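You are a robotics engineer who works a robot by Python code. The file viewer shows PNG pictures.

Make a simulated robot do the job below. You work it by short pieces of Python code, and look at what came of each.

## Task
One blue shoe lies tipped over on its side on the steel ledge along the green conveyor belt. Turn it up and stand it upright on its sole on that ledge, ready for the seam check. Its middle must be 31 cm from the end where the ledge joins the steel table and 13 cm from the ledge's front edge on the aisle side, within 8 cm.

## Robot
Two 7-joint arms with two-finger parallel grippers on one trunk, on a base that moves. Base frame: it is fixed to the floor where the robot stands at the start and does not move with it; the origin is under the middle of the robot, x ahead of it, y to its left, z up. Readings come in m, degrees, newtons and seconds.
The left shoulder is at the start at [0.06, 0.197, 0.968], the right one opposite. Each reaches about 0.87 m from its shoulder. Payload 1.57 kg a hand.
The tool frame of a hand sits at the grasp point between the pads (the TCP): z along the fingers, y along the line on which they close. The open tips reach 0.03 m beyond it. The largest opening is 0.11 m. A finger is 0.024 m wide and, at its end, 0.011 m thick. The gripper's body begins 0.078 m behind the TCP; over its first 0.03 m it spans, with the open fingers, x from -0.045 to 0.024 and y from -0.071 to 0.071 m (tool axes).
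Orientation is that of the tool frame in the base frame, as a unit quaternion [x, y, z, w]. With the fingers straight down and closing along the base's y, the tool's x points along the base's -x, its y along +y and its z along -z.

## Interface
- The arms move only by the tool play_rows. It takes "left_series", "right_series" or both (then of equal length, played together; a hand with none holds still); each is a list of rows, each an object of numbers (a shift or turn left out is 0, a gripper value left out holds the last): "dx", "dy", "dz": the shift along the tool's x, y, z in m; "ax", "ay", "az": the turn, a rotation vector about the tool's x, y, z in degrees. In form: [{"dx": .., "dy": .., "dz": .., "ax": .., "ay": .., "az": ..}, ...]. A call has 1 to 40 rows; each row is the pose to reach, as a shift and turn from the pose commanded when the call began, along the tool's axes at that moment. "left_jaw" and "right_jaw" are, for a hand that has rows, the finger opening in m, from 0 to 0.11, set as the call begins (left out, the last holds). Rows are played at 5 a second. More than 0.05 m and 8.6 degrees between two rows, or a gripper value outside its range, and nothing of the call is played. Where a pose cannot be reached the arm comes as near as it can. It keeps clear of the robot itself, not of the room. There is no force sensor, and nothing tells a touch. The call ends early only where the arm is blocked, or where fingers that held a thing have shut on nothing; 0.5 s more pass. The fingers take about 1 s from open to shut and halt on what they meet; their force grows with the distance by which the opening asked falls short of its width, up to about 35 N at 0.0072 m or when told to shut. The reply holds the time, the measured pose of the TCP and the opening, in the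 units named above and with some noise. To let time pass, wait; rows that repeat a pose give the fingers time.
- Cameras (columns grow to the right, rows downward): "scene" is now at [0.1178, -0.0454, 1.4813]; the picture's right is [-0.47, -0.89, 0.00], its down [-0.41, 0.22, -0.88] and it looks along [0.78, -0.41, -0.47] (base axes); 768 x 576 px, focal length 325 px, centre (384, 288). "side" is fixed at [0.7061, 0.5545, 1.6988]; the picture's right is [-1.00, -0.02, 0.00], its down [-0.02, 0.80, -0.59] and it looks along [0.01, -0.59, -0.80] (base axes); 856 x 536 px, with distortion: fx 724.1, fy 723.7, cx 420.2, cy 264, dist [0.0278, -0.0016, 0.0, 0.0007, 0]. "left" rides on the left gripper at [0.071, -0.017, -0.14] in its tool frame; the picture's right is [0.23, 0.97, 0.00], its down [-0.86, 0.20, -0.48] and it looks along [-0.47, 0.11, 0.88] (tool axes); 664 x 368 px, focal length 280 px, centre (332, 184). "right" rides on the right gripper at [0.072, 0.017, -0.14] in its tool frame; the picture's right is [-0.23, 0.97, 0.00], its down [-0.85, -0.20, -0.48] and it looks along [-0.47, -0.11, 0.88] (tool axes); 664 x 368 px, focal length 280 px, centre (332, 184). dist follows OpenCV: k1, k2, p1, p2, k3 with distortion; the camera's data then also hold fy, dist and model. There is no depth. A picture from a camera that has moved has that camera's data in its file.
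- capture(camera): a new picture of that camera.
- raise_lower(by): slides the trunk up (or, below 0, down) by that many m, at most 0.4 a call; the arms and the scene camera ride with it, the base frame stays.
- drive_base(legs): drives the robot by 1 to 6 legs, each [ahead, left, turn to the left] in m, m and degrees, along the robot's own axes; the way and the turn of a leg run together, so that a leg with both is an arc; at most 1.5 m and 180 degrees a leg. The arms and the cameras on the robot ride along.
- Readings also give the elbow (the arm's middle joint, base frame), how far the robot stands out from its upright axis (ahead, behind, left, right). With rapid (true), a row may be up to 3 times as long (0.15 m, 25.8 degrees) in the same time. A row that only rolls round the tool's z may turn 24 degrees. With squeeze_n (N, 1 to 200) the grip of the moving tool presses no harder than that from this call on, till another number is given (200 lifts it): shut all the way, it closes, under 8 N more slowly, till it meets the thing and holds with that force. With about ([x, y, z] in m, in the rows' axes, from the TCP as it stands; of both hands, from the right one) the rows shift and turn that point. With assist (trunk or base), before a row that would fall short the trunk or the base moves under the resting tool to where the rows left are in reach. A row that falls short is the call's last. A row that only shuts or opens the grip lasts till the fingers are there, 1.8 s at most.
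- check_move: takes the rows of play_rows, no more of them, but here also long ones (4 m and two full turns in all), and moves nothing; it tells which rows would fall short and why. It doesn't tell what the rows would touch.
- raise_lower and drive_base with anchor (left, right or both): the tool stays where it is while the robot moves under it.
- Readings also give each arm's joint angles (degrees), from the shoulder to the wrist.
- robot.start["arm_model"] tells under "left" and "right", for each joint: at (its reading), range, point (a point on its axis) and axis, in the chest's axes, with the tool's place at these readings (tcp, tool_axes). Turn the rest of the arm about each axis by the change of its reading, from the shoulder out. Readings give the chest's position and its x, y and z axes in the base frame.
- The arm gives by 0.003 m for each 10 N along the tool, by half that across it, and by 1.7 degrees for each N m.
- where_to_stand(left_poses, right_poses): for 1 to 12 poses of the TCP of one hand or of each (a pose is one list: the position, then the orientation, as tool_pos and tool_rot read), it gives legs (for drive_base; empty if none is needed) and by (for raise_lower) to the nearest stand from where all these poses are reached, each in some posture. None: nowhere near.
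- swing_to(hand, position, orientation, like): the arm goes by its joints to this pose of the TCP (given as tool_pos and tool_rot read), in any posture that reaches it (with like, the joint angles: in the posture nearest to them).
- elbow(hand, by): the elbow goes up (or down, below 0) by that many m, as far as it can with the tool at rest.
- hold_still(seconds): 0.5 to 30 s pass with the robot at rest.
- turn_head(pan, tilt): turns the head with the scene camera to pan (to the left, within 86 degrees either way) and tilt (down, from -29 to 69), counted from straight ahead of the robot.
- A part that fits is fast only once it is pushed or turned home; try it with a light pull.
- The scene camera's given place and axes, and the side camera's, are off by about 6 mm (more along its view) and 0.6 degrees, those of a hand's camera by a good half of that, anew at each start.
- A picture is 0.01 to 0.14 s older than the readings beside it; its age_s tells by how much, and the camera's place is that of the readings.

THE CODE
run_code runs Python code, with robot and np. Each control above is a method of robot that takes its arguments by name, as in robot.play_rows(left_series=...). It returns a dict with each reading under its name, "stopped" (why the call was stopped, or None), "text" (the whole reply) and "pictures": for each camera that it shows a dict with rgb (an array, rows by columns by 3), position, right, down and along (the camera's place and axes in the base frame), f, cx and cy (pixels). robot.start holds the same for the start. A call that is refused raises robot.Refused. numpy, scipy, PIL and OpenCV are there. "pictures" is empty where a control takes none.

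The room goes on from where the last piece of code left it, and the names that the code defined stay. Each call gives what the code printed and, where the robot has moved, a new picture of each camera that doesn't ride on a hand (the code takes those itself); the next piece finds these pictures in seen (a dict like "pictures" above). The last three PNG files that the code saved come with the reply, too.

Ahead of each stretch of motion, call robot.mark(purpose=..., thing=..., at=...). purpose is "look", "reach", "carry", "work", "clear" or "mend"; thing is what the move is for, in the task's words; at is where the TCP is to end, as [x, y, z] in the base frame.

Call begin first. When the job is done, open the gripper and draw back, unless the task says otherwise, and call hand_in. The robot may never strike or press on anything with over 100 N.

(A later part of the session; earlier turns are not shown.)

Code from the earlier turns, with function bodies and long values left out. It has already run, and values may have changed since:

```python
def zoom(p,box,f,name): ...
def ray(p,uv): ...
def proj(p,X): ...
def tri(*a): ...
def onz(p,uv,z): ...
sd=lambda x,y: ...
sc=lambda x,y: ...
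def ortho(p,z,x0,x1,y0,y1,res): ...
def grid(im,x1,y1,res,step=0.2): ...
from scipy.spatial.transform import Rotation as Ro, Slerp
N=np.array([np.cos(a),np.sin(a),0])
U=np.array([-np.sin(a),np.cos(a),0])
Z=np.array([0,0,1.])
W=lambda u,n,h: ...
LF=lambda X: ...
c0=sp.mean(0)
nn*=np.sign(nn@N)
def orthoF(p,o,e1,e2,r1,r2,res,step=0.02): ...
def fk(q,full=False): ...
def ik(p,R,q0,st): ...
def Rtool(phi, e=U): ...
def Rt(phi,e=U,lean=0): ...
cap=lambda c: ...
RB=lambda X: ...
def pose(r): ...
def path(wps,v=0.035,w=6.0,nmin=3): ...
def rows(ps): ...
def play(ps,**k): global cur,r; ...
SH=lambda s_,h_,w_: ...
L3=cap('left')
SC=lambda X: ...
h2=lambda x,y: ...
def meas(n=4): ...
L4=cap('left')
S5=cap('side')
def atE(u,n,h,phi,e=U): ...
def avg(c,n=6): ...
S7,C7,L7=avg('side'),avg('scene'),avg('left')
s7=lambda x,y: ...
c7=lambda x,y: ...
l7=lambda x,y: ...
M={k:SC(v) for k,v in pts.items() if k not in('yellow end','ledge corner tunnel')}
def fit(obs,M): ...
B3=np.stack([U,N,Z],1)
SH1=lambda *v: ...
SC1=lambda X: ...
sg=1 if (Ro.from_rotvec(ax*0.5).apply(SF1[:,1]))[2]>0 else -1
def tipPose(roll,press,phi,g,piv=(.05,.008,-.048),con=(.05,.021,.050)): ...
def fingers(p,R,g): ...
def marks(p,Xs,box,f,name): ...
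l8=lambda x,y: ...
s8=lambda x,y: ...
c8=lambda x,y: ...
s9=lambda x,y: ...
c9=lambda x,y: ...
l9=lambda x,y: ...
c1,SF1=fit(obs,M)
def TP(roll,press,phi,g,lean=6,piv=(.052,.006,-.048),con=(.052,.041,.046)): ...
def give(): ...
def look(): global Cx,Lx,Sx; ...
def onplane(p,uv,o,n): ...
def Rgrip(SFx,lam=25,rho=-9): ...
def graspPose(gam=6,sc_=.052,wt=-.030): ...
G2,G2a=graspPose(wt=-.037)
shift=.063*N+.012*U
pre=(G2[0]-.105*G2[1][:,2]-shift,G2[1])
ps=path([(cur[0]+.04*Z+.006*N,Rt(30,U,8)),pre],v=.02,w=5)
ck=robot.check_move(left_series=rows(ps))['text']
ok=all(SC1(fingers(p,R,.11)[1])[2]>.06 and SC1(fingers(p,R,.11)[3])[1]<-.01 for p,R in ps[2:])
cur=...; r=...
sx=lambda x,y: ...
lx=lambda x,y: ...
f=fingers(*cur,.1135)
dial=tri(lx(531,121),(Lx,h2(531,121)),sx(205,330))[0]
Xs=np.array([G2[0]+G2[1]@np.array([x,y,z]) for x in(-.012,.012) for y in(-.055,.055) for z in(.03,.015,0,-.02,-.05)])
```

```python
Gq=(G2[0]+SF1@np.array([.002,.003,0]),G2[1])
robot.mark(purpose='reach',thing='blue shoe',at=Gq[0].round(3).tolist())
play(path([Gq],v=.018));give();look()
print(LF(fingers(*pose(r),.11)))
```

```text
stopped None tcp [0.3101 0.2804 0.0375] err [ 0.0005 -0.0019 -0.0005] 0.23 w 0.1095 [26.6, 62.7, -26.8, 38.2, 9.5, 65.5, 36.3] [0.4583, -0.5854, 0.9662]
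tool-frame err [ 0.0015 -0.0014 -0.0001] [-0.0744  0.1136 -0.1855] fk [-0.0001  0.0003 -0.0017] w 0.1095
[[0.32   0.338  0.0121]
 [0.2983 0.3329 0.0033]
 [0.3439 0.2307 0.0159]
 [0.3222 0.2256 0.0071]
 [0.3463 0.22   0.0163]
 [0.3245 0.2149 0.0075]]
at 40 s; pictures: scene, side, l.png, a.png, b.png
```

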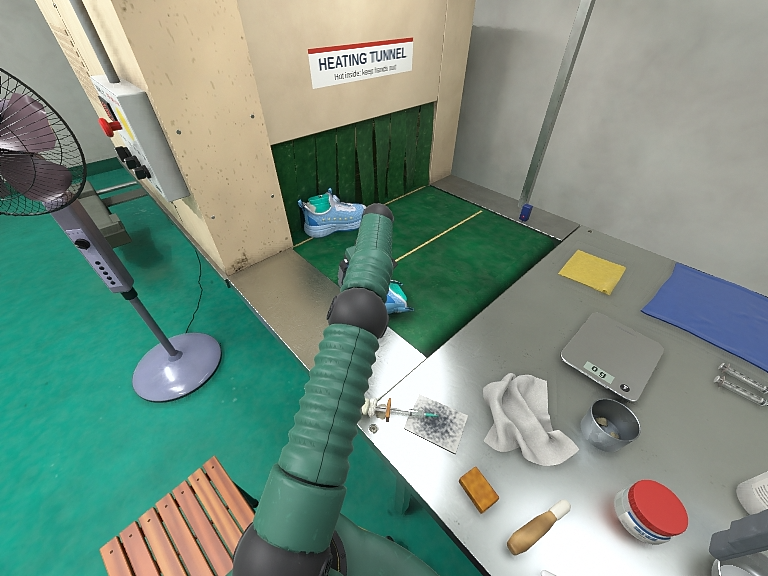

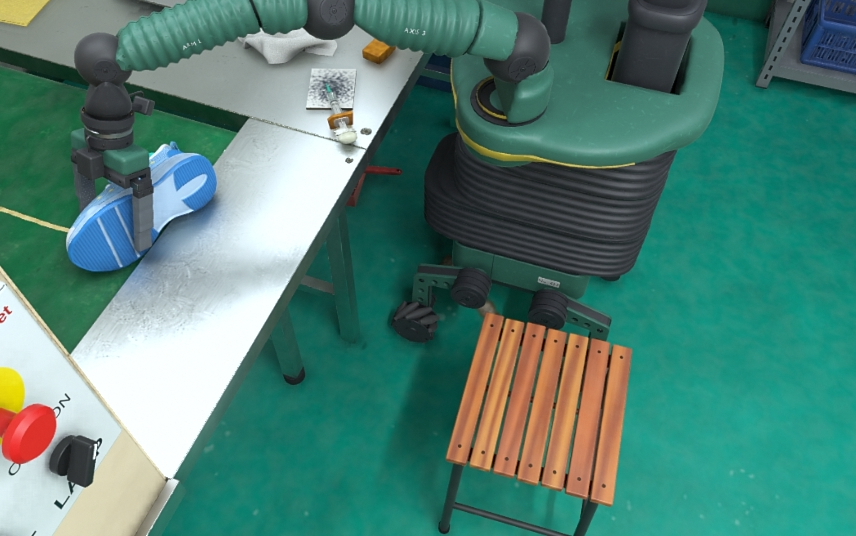

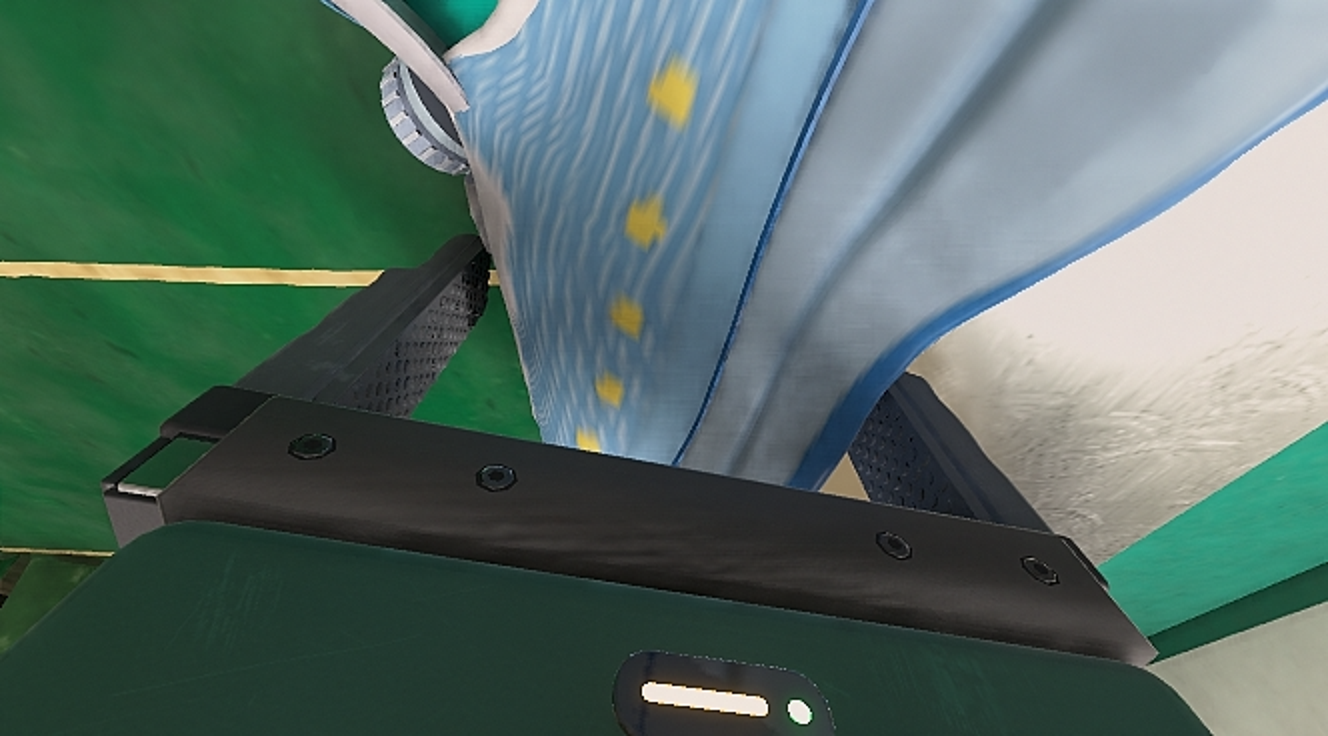

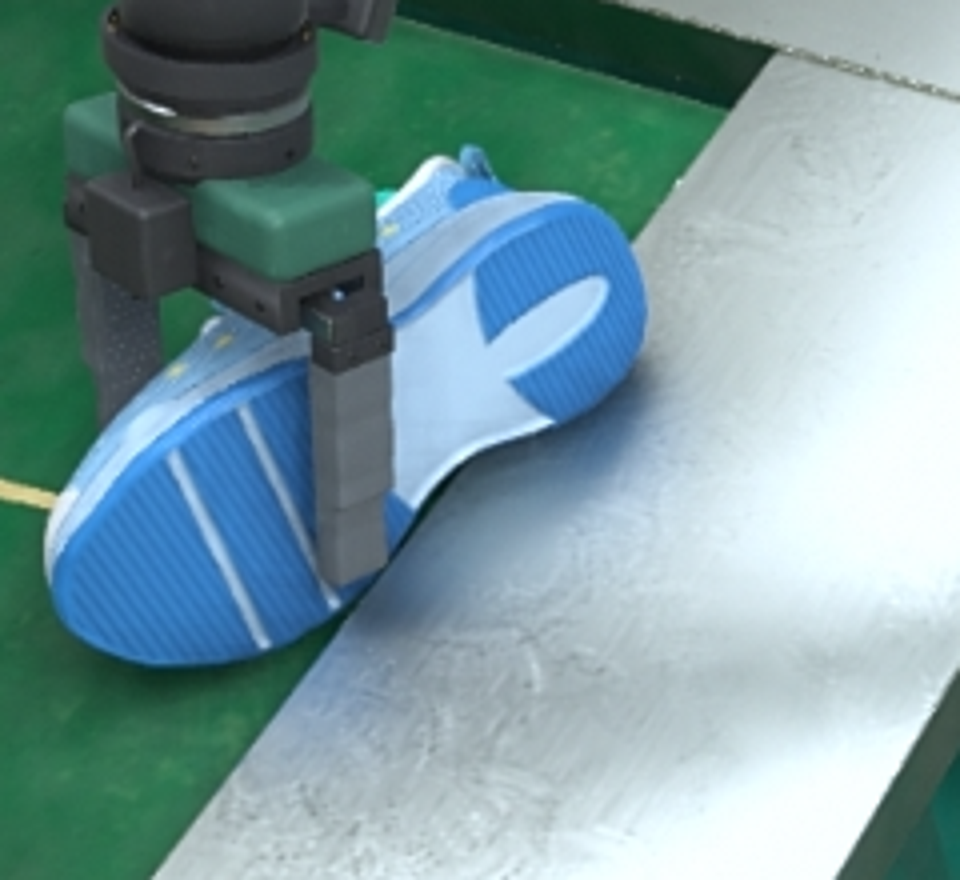

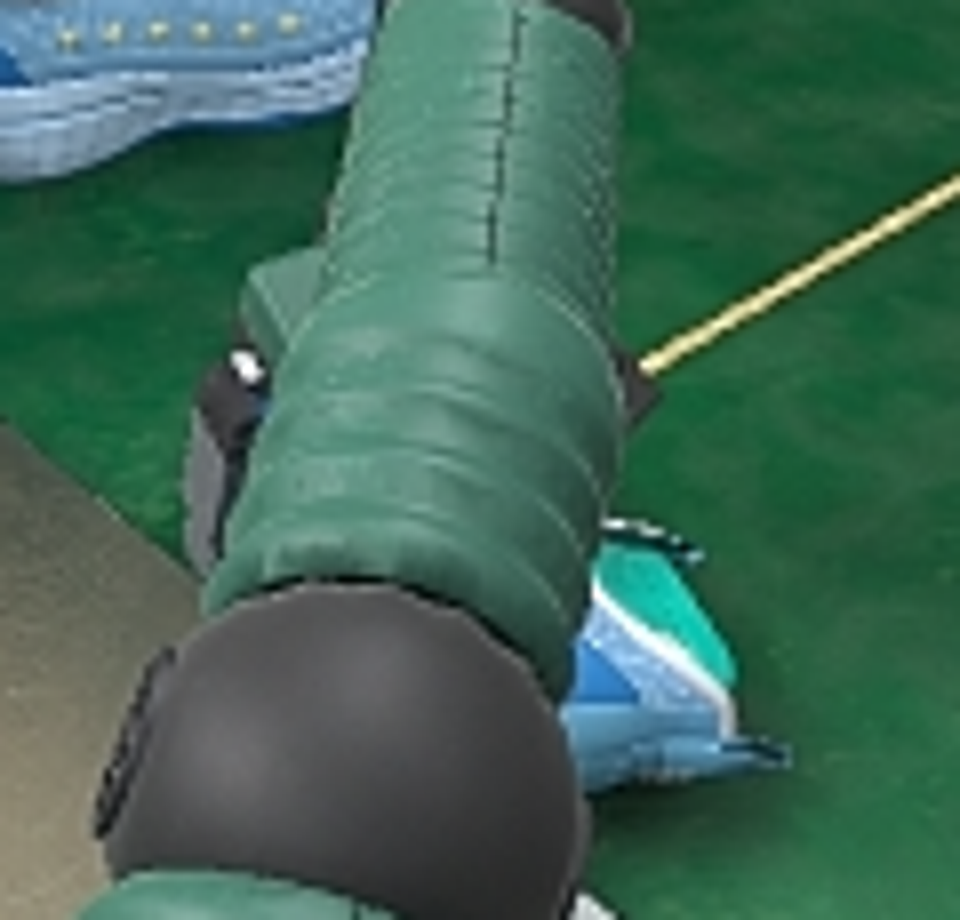

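```python
for hh in(-.012,-.016):print([SC1(onplane(*sx(*u),SH1(0,hh,0),SF1[:,1])) for u in[(387,565),(338,587)]])
print(SC1(fingers(*pose(r),.11)))
for k,o in {'st1':[sx(176,370),lx(588,442)],'st2':[sx(223,341),lx(609,388)],'st3':[sx(266,314),lx(627,316)]}.items(): print(k,M[k],SC1(tri(*o)[0]),tri(*o)[1][0])
d1=tri((L3,h2(530,137)),(L4,h2(452,186)),lx(420,125)) if False else tri((L3,h2(551,166)),(L4,h2(484,230)))
print('dial front',SC(d1[0]),d1[1]);print('dial top',SC(tri((L3,h2(508,116)),(L4,h2(411,150)))[0]),'st3',SC(tri((L3,h2(668,166)),(L4,h2(674,249)))[0]))
```

```text
[array([ 0.0485, -0.012 , -0.0325]), array([ 0.0679, -0.012 , -0.0264])]
[array([ 0.0493, -0.016 , -0.0293]), array([ 0.0687, -0.016 , -0.0233])]
[[ 0.0892  0.0965 -0.011 ]
 [ 0.0677  0.1013 -0.0205]
 [ 0.0732 -0.0108 -0.0296]
 [ 0.0517 -0.0059 -0.0391]
 [ 0.0716 -0.0215 -0.0315]
 [ 0.0501 -0.0167 -0.041 ]]
st1 [0.0551 0.0515 0.0433] [0.0555 0.0557 0.0423] 0.0022406232275330494
st2 [0.0344 0.0525 0.0408] [0.0351 0.0571 0.0399] 0.002103778805042483
st3 [0.0152 0.0555 0.0378] [0.0156 0.06   0.0369] 0.0018666116126976856
dial front [ 0.0337  0.105  -0.0032] [np.float64(0.00039221369715982405), np.float64(0.00039221369715992276)]
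dial top [ 0.0182  0.1274 -0.0089] st3 [0.015  0.0552 0.0393]
at 40 s; pictures: none, as the robot has not moved
```

```python
play([cur],left_jaw=0.0);give();look()
```

```text
stopped None tcp [0.3127 0.2782 0.0385] err [-0.0007  0.0013  0.0005] 0.4 w 0.0896 [26.8, 63.1, -26.8, 37.5, 9.4, 66.0, 35.9] [0.4579, -0.5851, 0.9662]
tool-frame err [-0.0008  0.0013 -0.0002] [-0.1315  0.1449  0.3475] fk [-0.0006  0.0016 -0.0008] w 0.0896
at 41 s; pictures: scene, side, l.png, a.png, b.png
```

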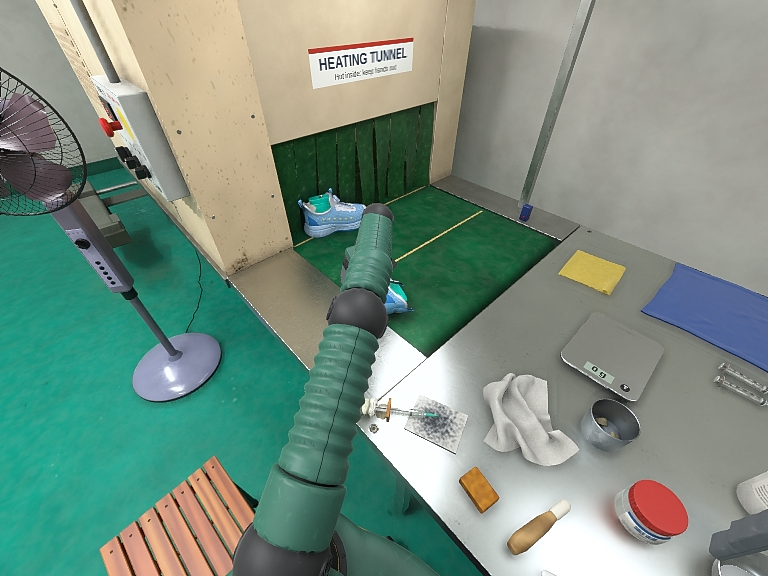

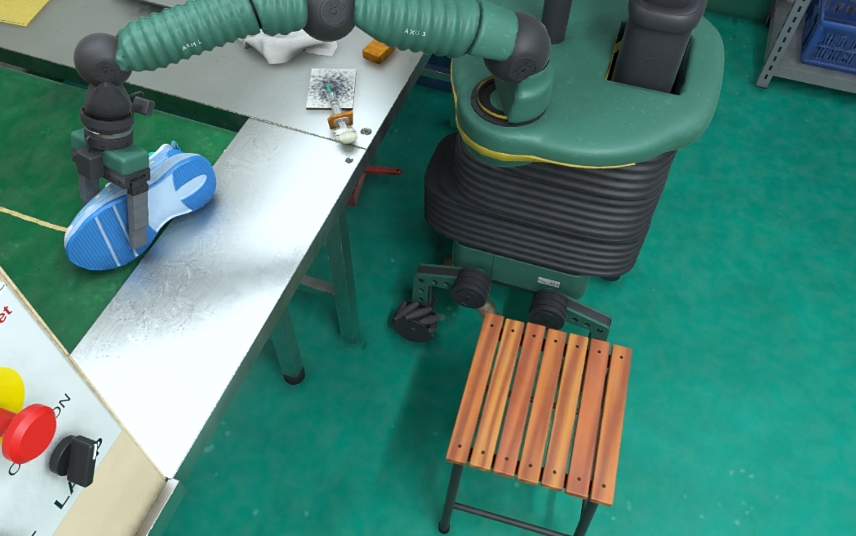

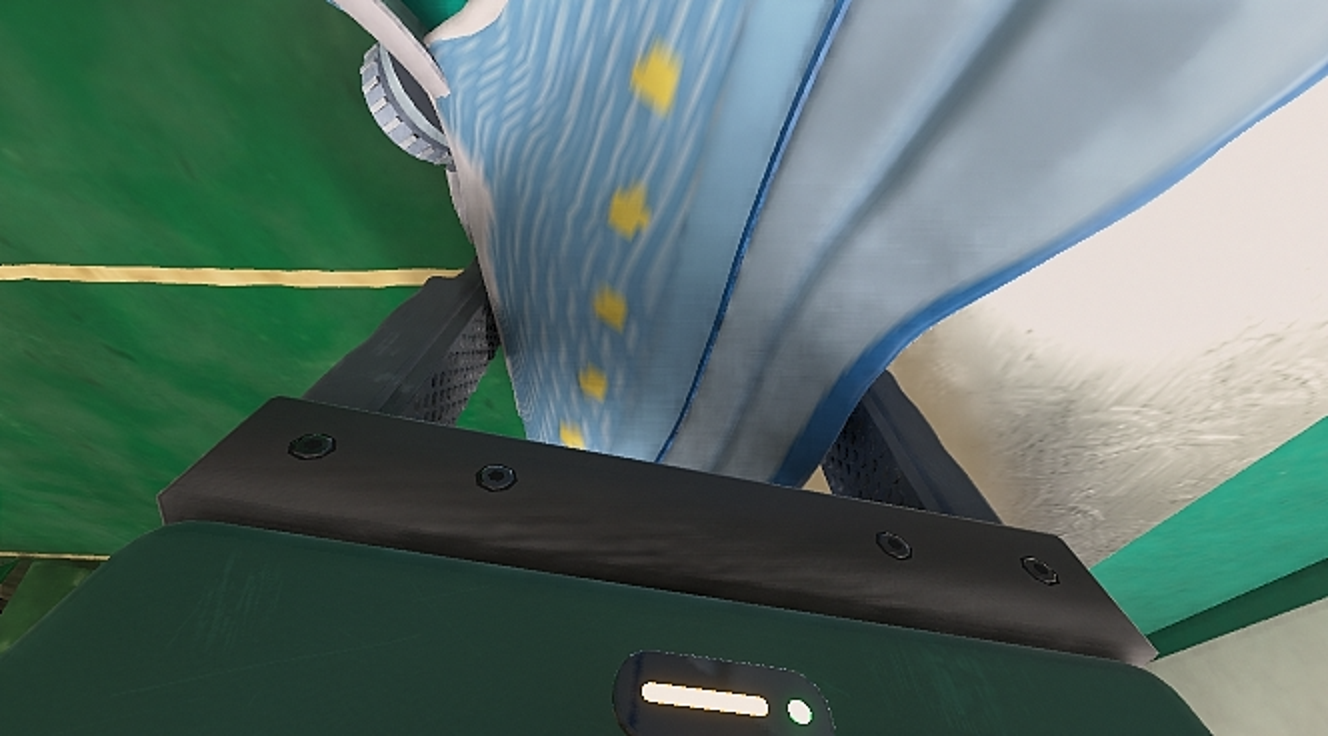

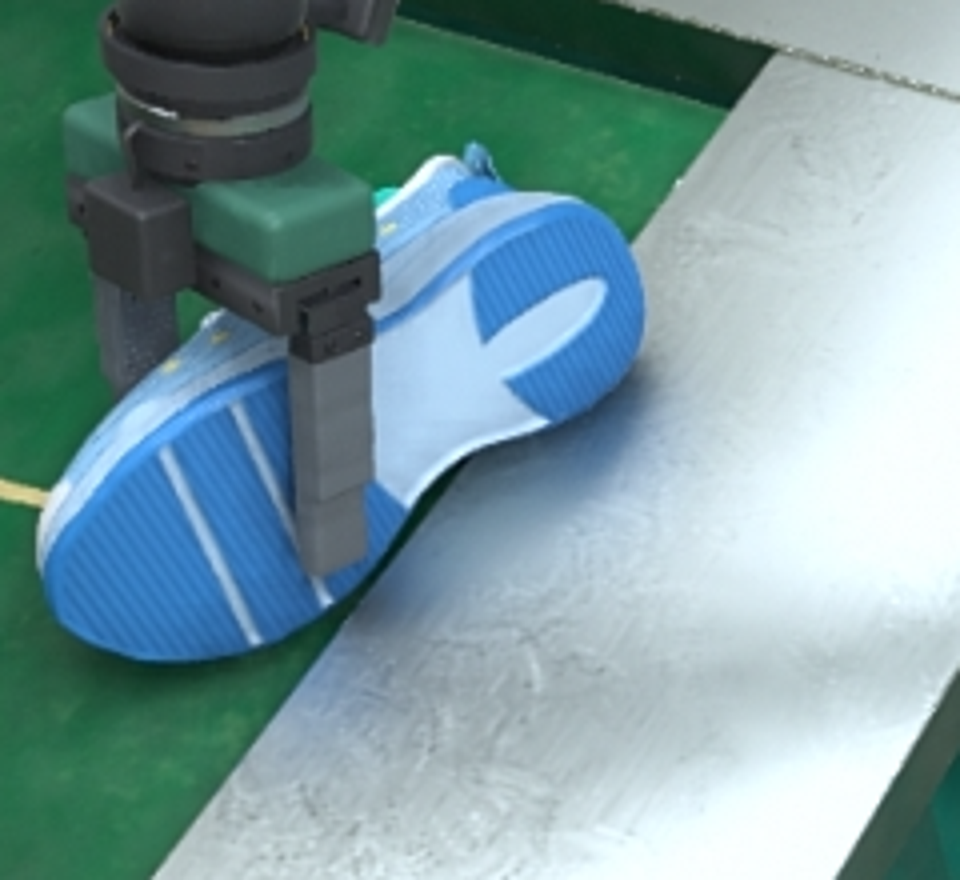

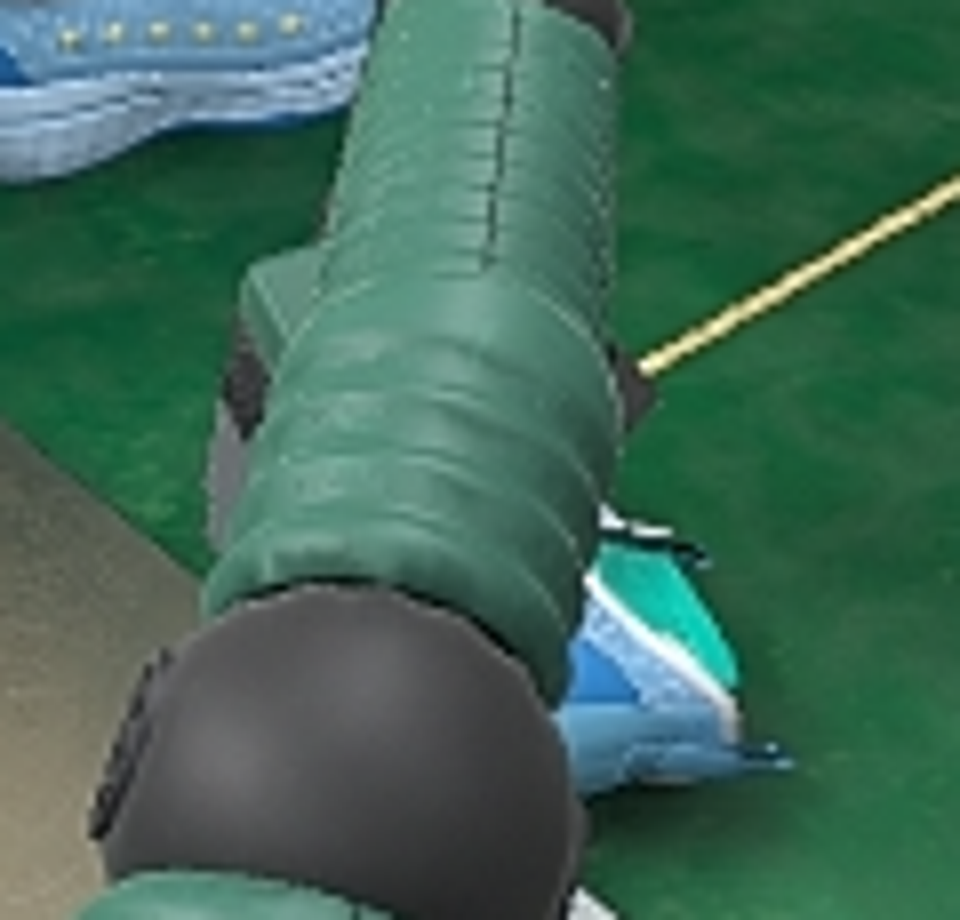

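```python
LG=Lx
c2=SH1(0,.006,0);SF2=Ro.from_euler('z',-1,degrees=True).as_matrix()@SF1
Pm=np.array([.01,.003,-.048])
tcpS=(cur[0]-c2)@SF2;RS=SF2.T@cur[1]
def shoeF(yaw,pitch,tilt):
    y,p,t=np.radians([yaw,pitch,tilt])
    e=(U*np.cos(y)+N*np.sin(y))*np.cos(p)+Z*np.sin(p);n=N*np.cos(y)-U*np.sin(y);z=np.cross(n,e)
    return np.stack([e,n*np.sin(t)+z*np.cos(t),z*np.sin(t)-n*np.cos(t)],1)
def hold(u,n,h,yaw,pitch,tilt):
    F=shoeF(yaw,pitch,tilt);return W(u,n,h)+F@(tcpS-Pm),F@RS
P_=LF(c2+SF2@Pm);print(P_,np.abs(shoeF(21.8,-3.85,101.3)-SF2).max())
ps=path([hold(P_[0],P_[1],P_[2]+.012,21.8,2,95),hold(.292,.197,.007,10,2,84),hold(.303,.185,-.001,2,0,70)],v=.010,w=4)
print(len(ps),[LF(fingers(*x,.09))[:,2].min().round(3) for x in ps])
for t in(50,40,33,28,24):print(t,LF(fingers(*hold(.303,.185,-.001,2,0,t),.09))[2:,2])
q=np.array(r['left_joint angles'])
for x in ps[::4]+[hold(.303,.185,-.001,2,0,t) for t in(60,45,27)]:
    q,e=ik(*x,q,(.458,-.585,-17.3,.967));print(q.round(0),round(e,3))
ck=robot.check_move(left_series=rows(ps+[hold(.303,.185,-.001,2,0,27)]))['text'];print(ck)
if 'every row' in ck:
    robot.mark(purpose='carry',thing='blue shoe',at=hold(.303,.185,-.001,2,0,27)[0].round(3).tolist())
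    play(ps);give();look()
```

```text
[ 0.278   0.2228 -0.0017] 0.00031987353468809765
14 [np.float64(0.011), np.float64(0.018), np.float64(0.022), np.float64(0.022), np.float64(0.021), np.float64(0.019), np.float64(0.018), np.float64(0.016), np.float64(0.014), np.float64(0.011), np.float64(0.008), np.float64(0.005), np.float64(0.003), np.float64(0.001)]
50 [ 0.0061  0.0022 -0.0022 -0.0062]
40 [ 0.002  -0.0001 -0.0074 -0.0095]
33 [-0.0009 -0.0017 -0.0109 -0.0117]
28 [-0.003  -0.0029 -0.0133 -0.0132]
24 [-0.0046 -0.0038 -0.0152 -0.0143]
[ 26.  60. -27.  43.  10.  62.  36.] 0.001
[ 24.  49. -27.  63.  12.  46.  37.] 0.002
[ 28.  44. -25.  73.  18.  38.  37.] 0.001
[ 37.  39. -17.  82.  28.  28.  32.] 0.001
[57. 35.  4. 92. 41. 16. 14.] 0.004
[ 62.  35.   3. 101. 101.  25. -43.] 0.009
[ 69.  41.   4. 106. 121.  48. -62.] 0.002
every row is in reach
stopped None tcp [0.3481 0.2007 0.0616] err [ 0.0008 -0.0045  0.005 ] 0.58 w 0.0894 [39.1, 38.0, -15.7, 83.4, 29.5, 26.7, 30.5] [0.4571, -0.5882, 0.9671]
tool-frame err [ 0.0028 -0.0039 -0.0048] [ 0.2589 -0.108   0.5114] fk [ 0.0017 -0.0028 -0.0063] w 0.0894
at 45 s; pictures: scene, side, l.png, a.png, b.png
```

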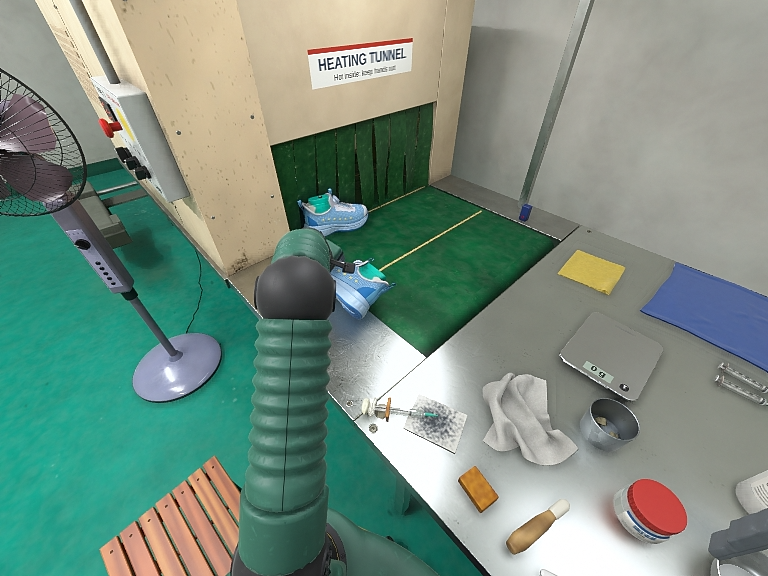

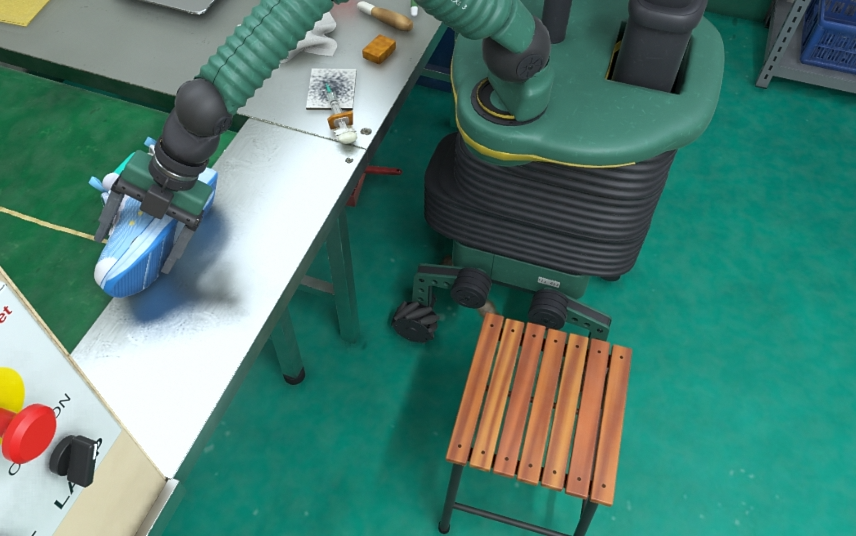

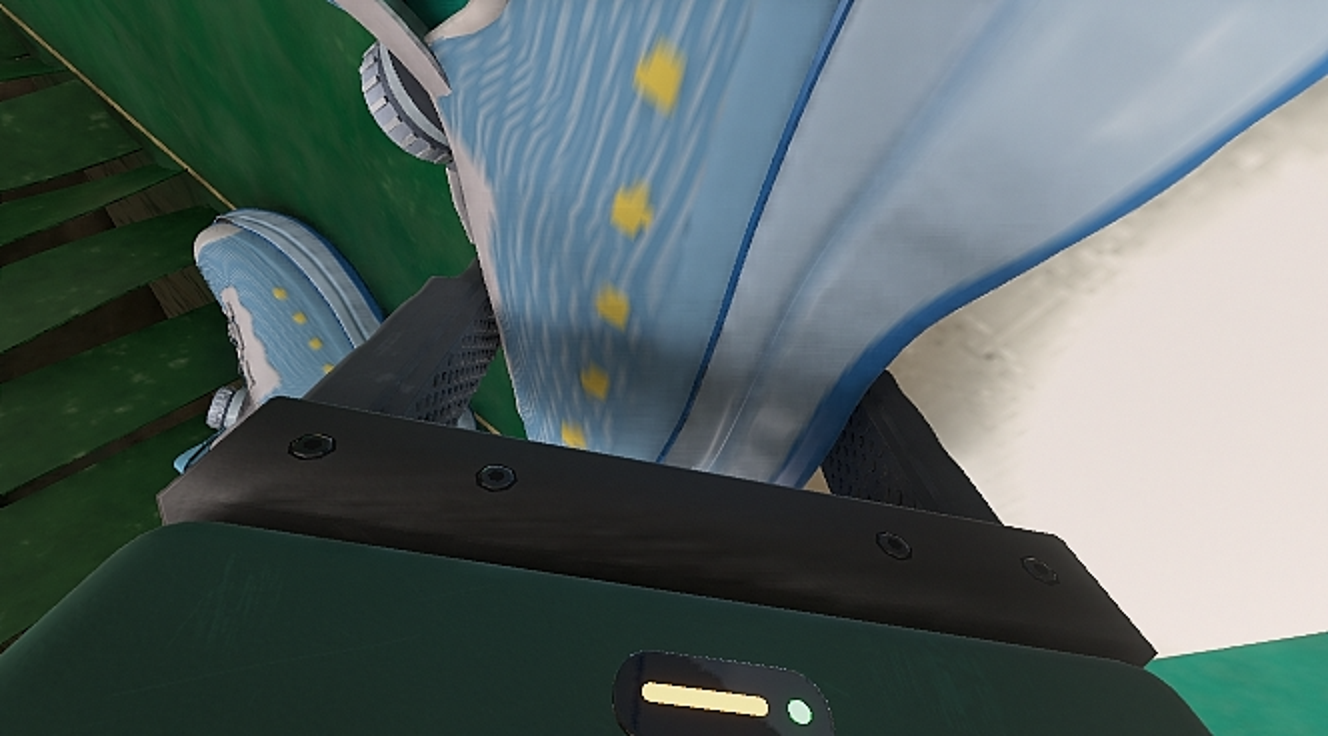

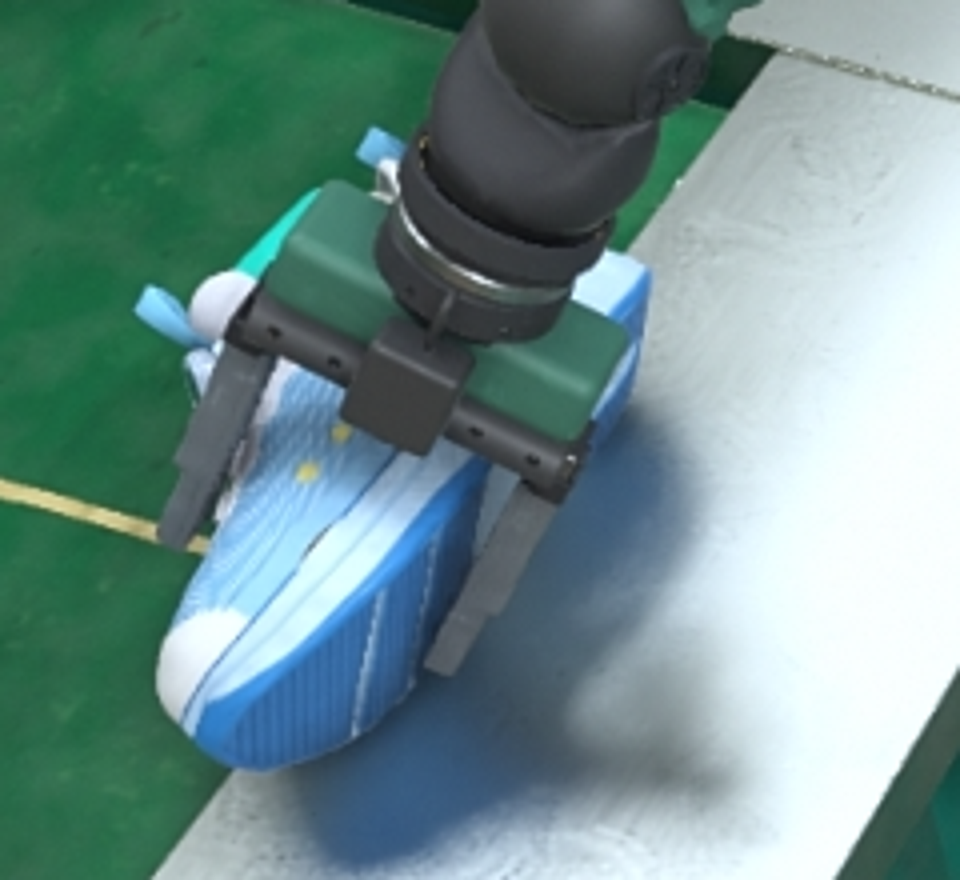

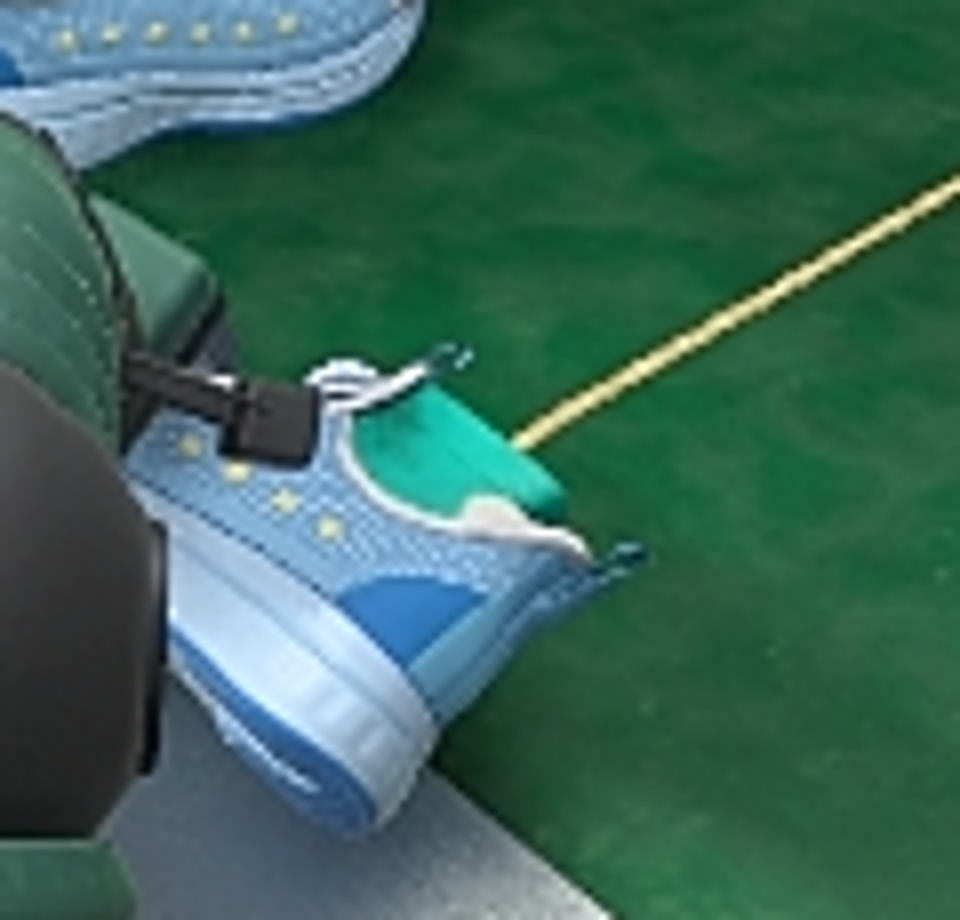

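```python
ps=[hold(.303,.184,h_,2,0,t) for t,h_ in[(68,.001),(65,.002),(61,.003),(57,.003),(53,.003),(49,.003),(45,.003),(41,.003),(37.5,.003),(35,.003)]]
robot.mark(purpose='work',thing='blue shoe',at=ps[-1][0].round(3).tolist())
play(ps);give();look();print(LF(r['left_elbow']))
```

```text
stopped None tcp [0.3544 0.1611 0.0568] err [-0.0008  0.0014 -0.0001] 0.69 w 0.0889 [113.0, 68.0, 73.0, 104.8, 51.2, -10.4, -33.0] [0.4576, -0.5851, 0.9681]
tool-frame err [-0.0015  0.0005 -0.0005] [-0.1232 -0.4167  0.5336] fk [-0.0012 -0.0016 -0.0024] w 0.0889
[ 0.1388 -0.3046  0.2703]
at 47 s; pictures: scene, side, l.png, a.png, b.png
```

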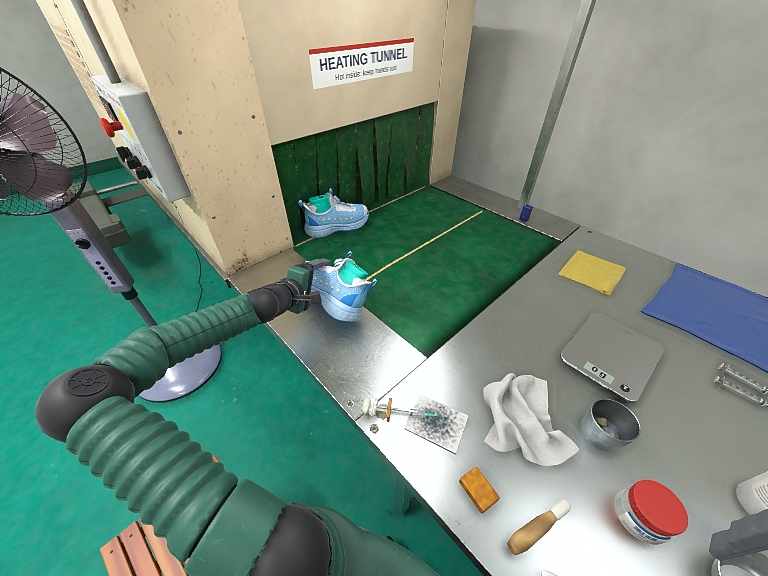

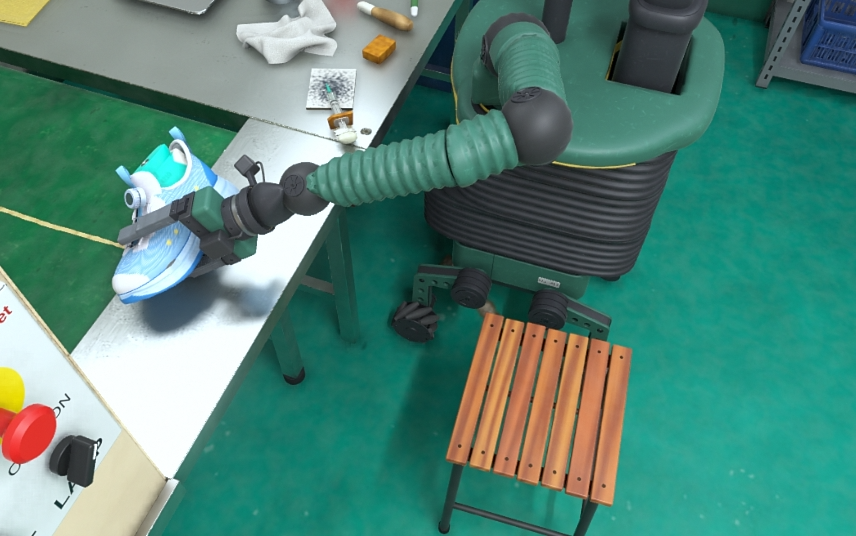

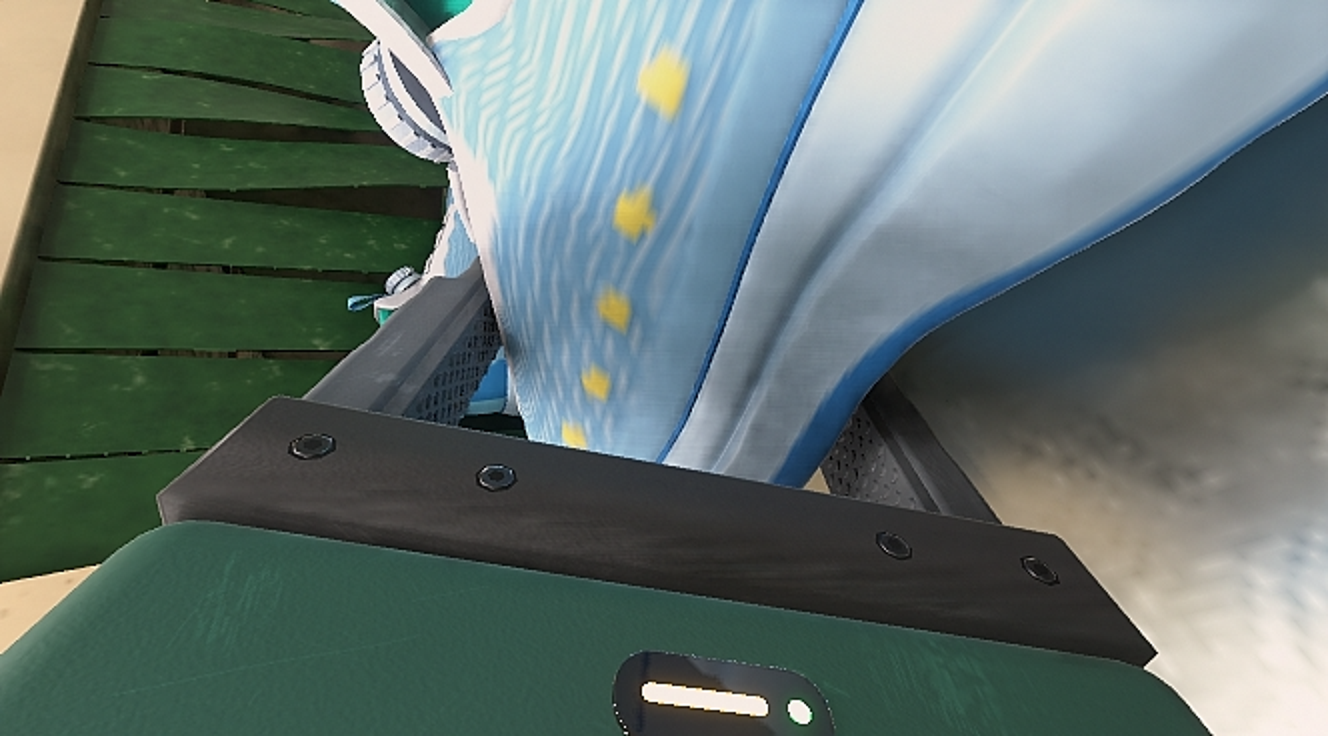

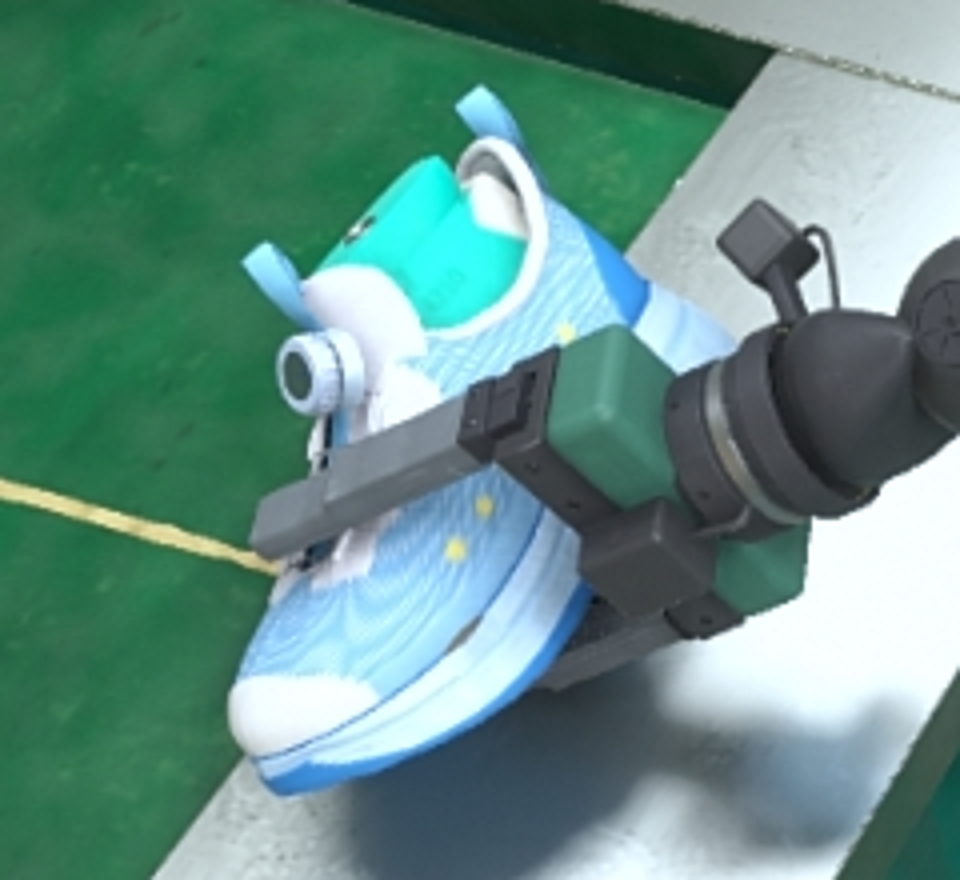

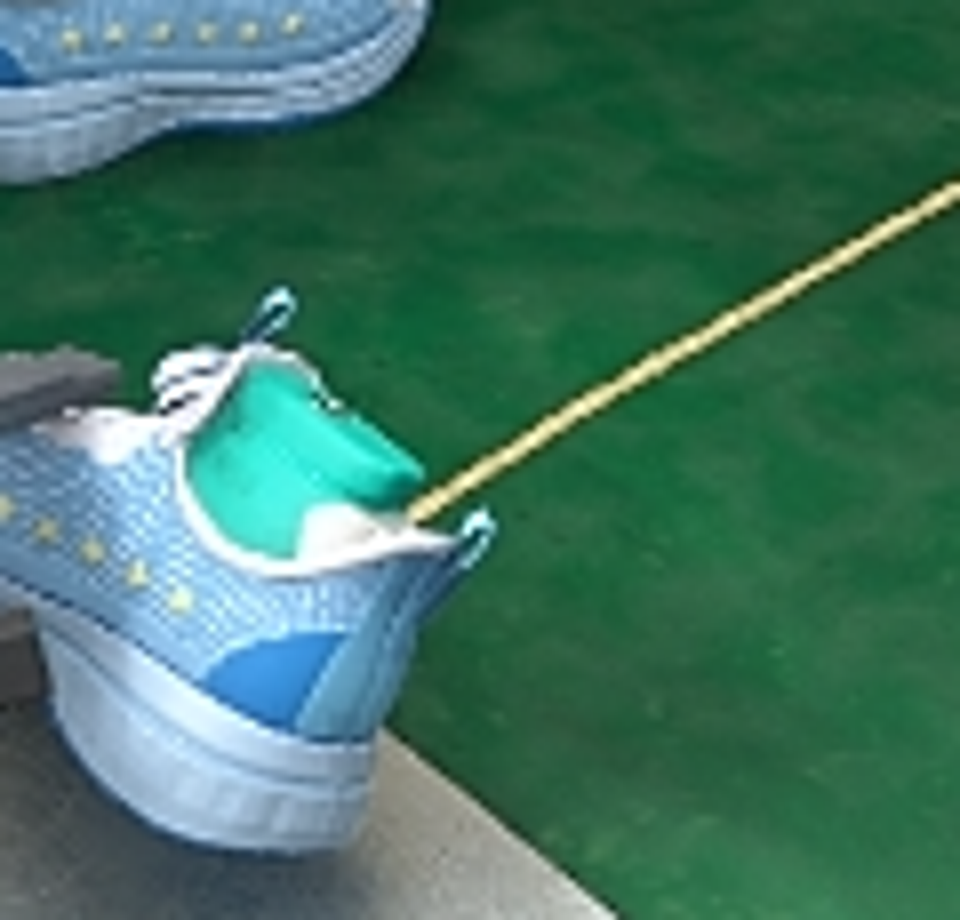

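```python
cx_=lambda x,y:(Cx,(315+x/8-.5,215+y/8-.5))
obs={'st1':[sx(456,549),cx_(3,508),lx(574,438)],'st2':[sx(484,506),cx_(47,529),lx(596,383)],'tab':[sx(255,253),cx_(283,291)],'heel tab':[sx(468,96),cx_(485,513)]}
t_,F_=fit(obs,M);print(LF(t_),LF(t_+F_@Pm));print(B3.T@F_,np.degrees(np.arccos(F_[2,1])))
robot.mark(purpose='clear',thing='blue shoe',at=W(.354,.03,.11).round(3).tolist())
if np.degrees(np.arccos(F_[2,1]))<39:
    play([(cur[0]-.002*cur[1][:,1],cur[1])],left_jaw=.0955);give();look()
```

```text
res [0.0018 0.0011 0.0023 0.0033]
[0.2925 0.1558 0.0227] [ 0.3018  0.1983 -0.0001]
[[ 0.9997  0.0208  0.0154]
 [ 0.0022  0.5236 -0.852 ]
 [-0.0258  0.8517  0.5234]] 31.600446548160377
stopped None tcp [0.3544 0.1623 0.0603] err [-0.0006  0.001   0.0016] 0.41 w 0.096 [112.6, 67.3, 72.5, 104.3, 52.0, -9.7, -32.7] [0.4572, -0.5852, 0.9681]
tool-frame err [-0.0012 -0.0011 -0.0011] [-0.0762 -0.3778  0.1267] fk [-0.002  -0.0018 -0.0022] w 0.096
at 48 s; pictures: scene, side, l.png, a.png, b.png
```

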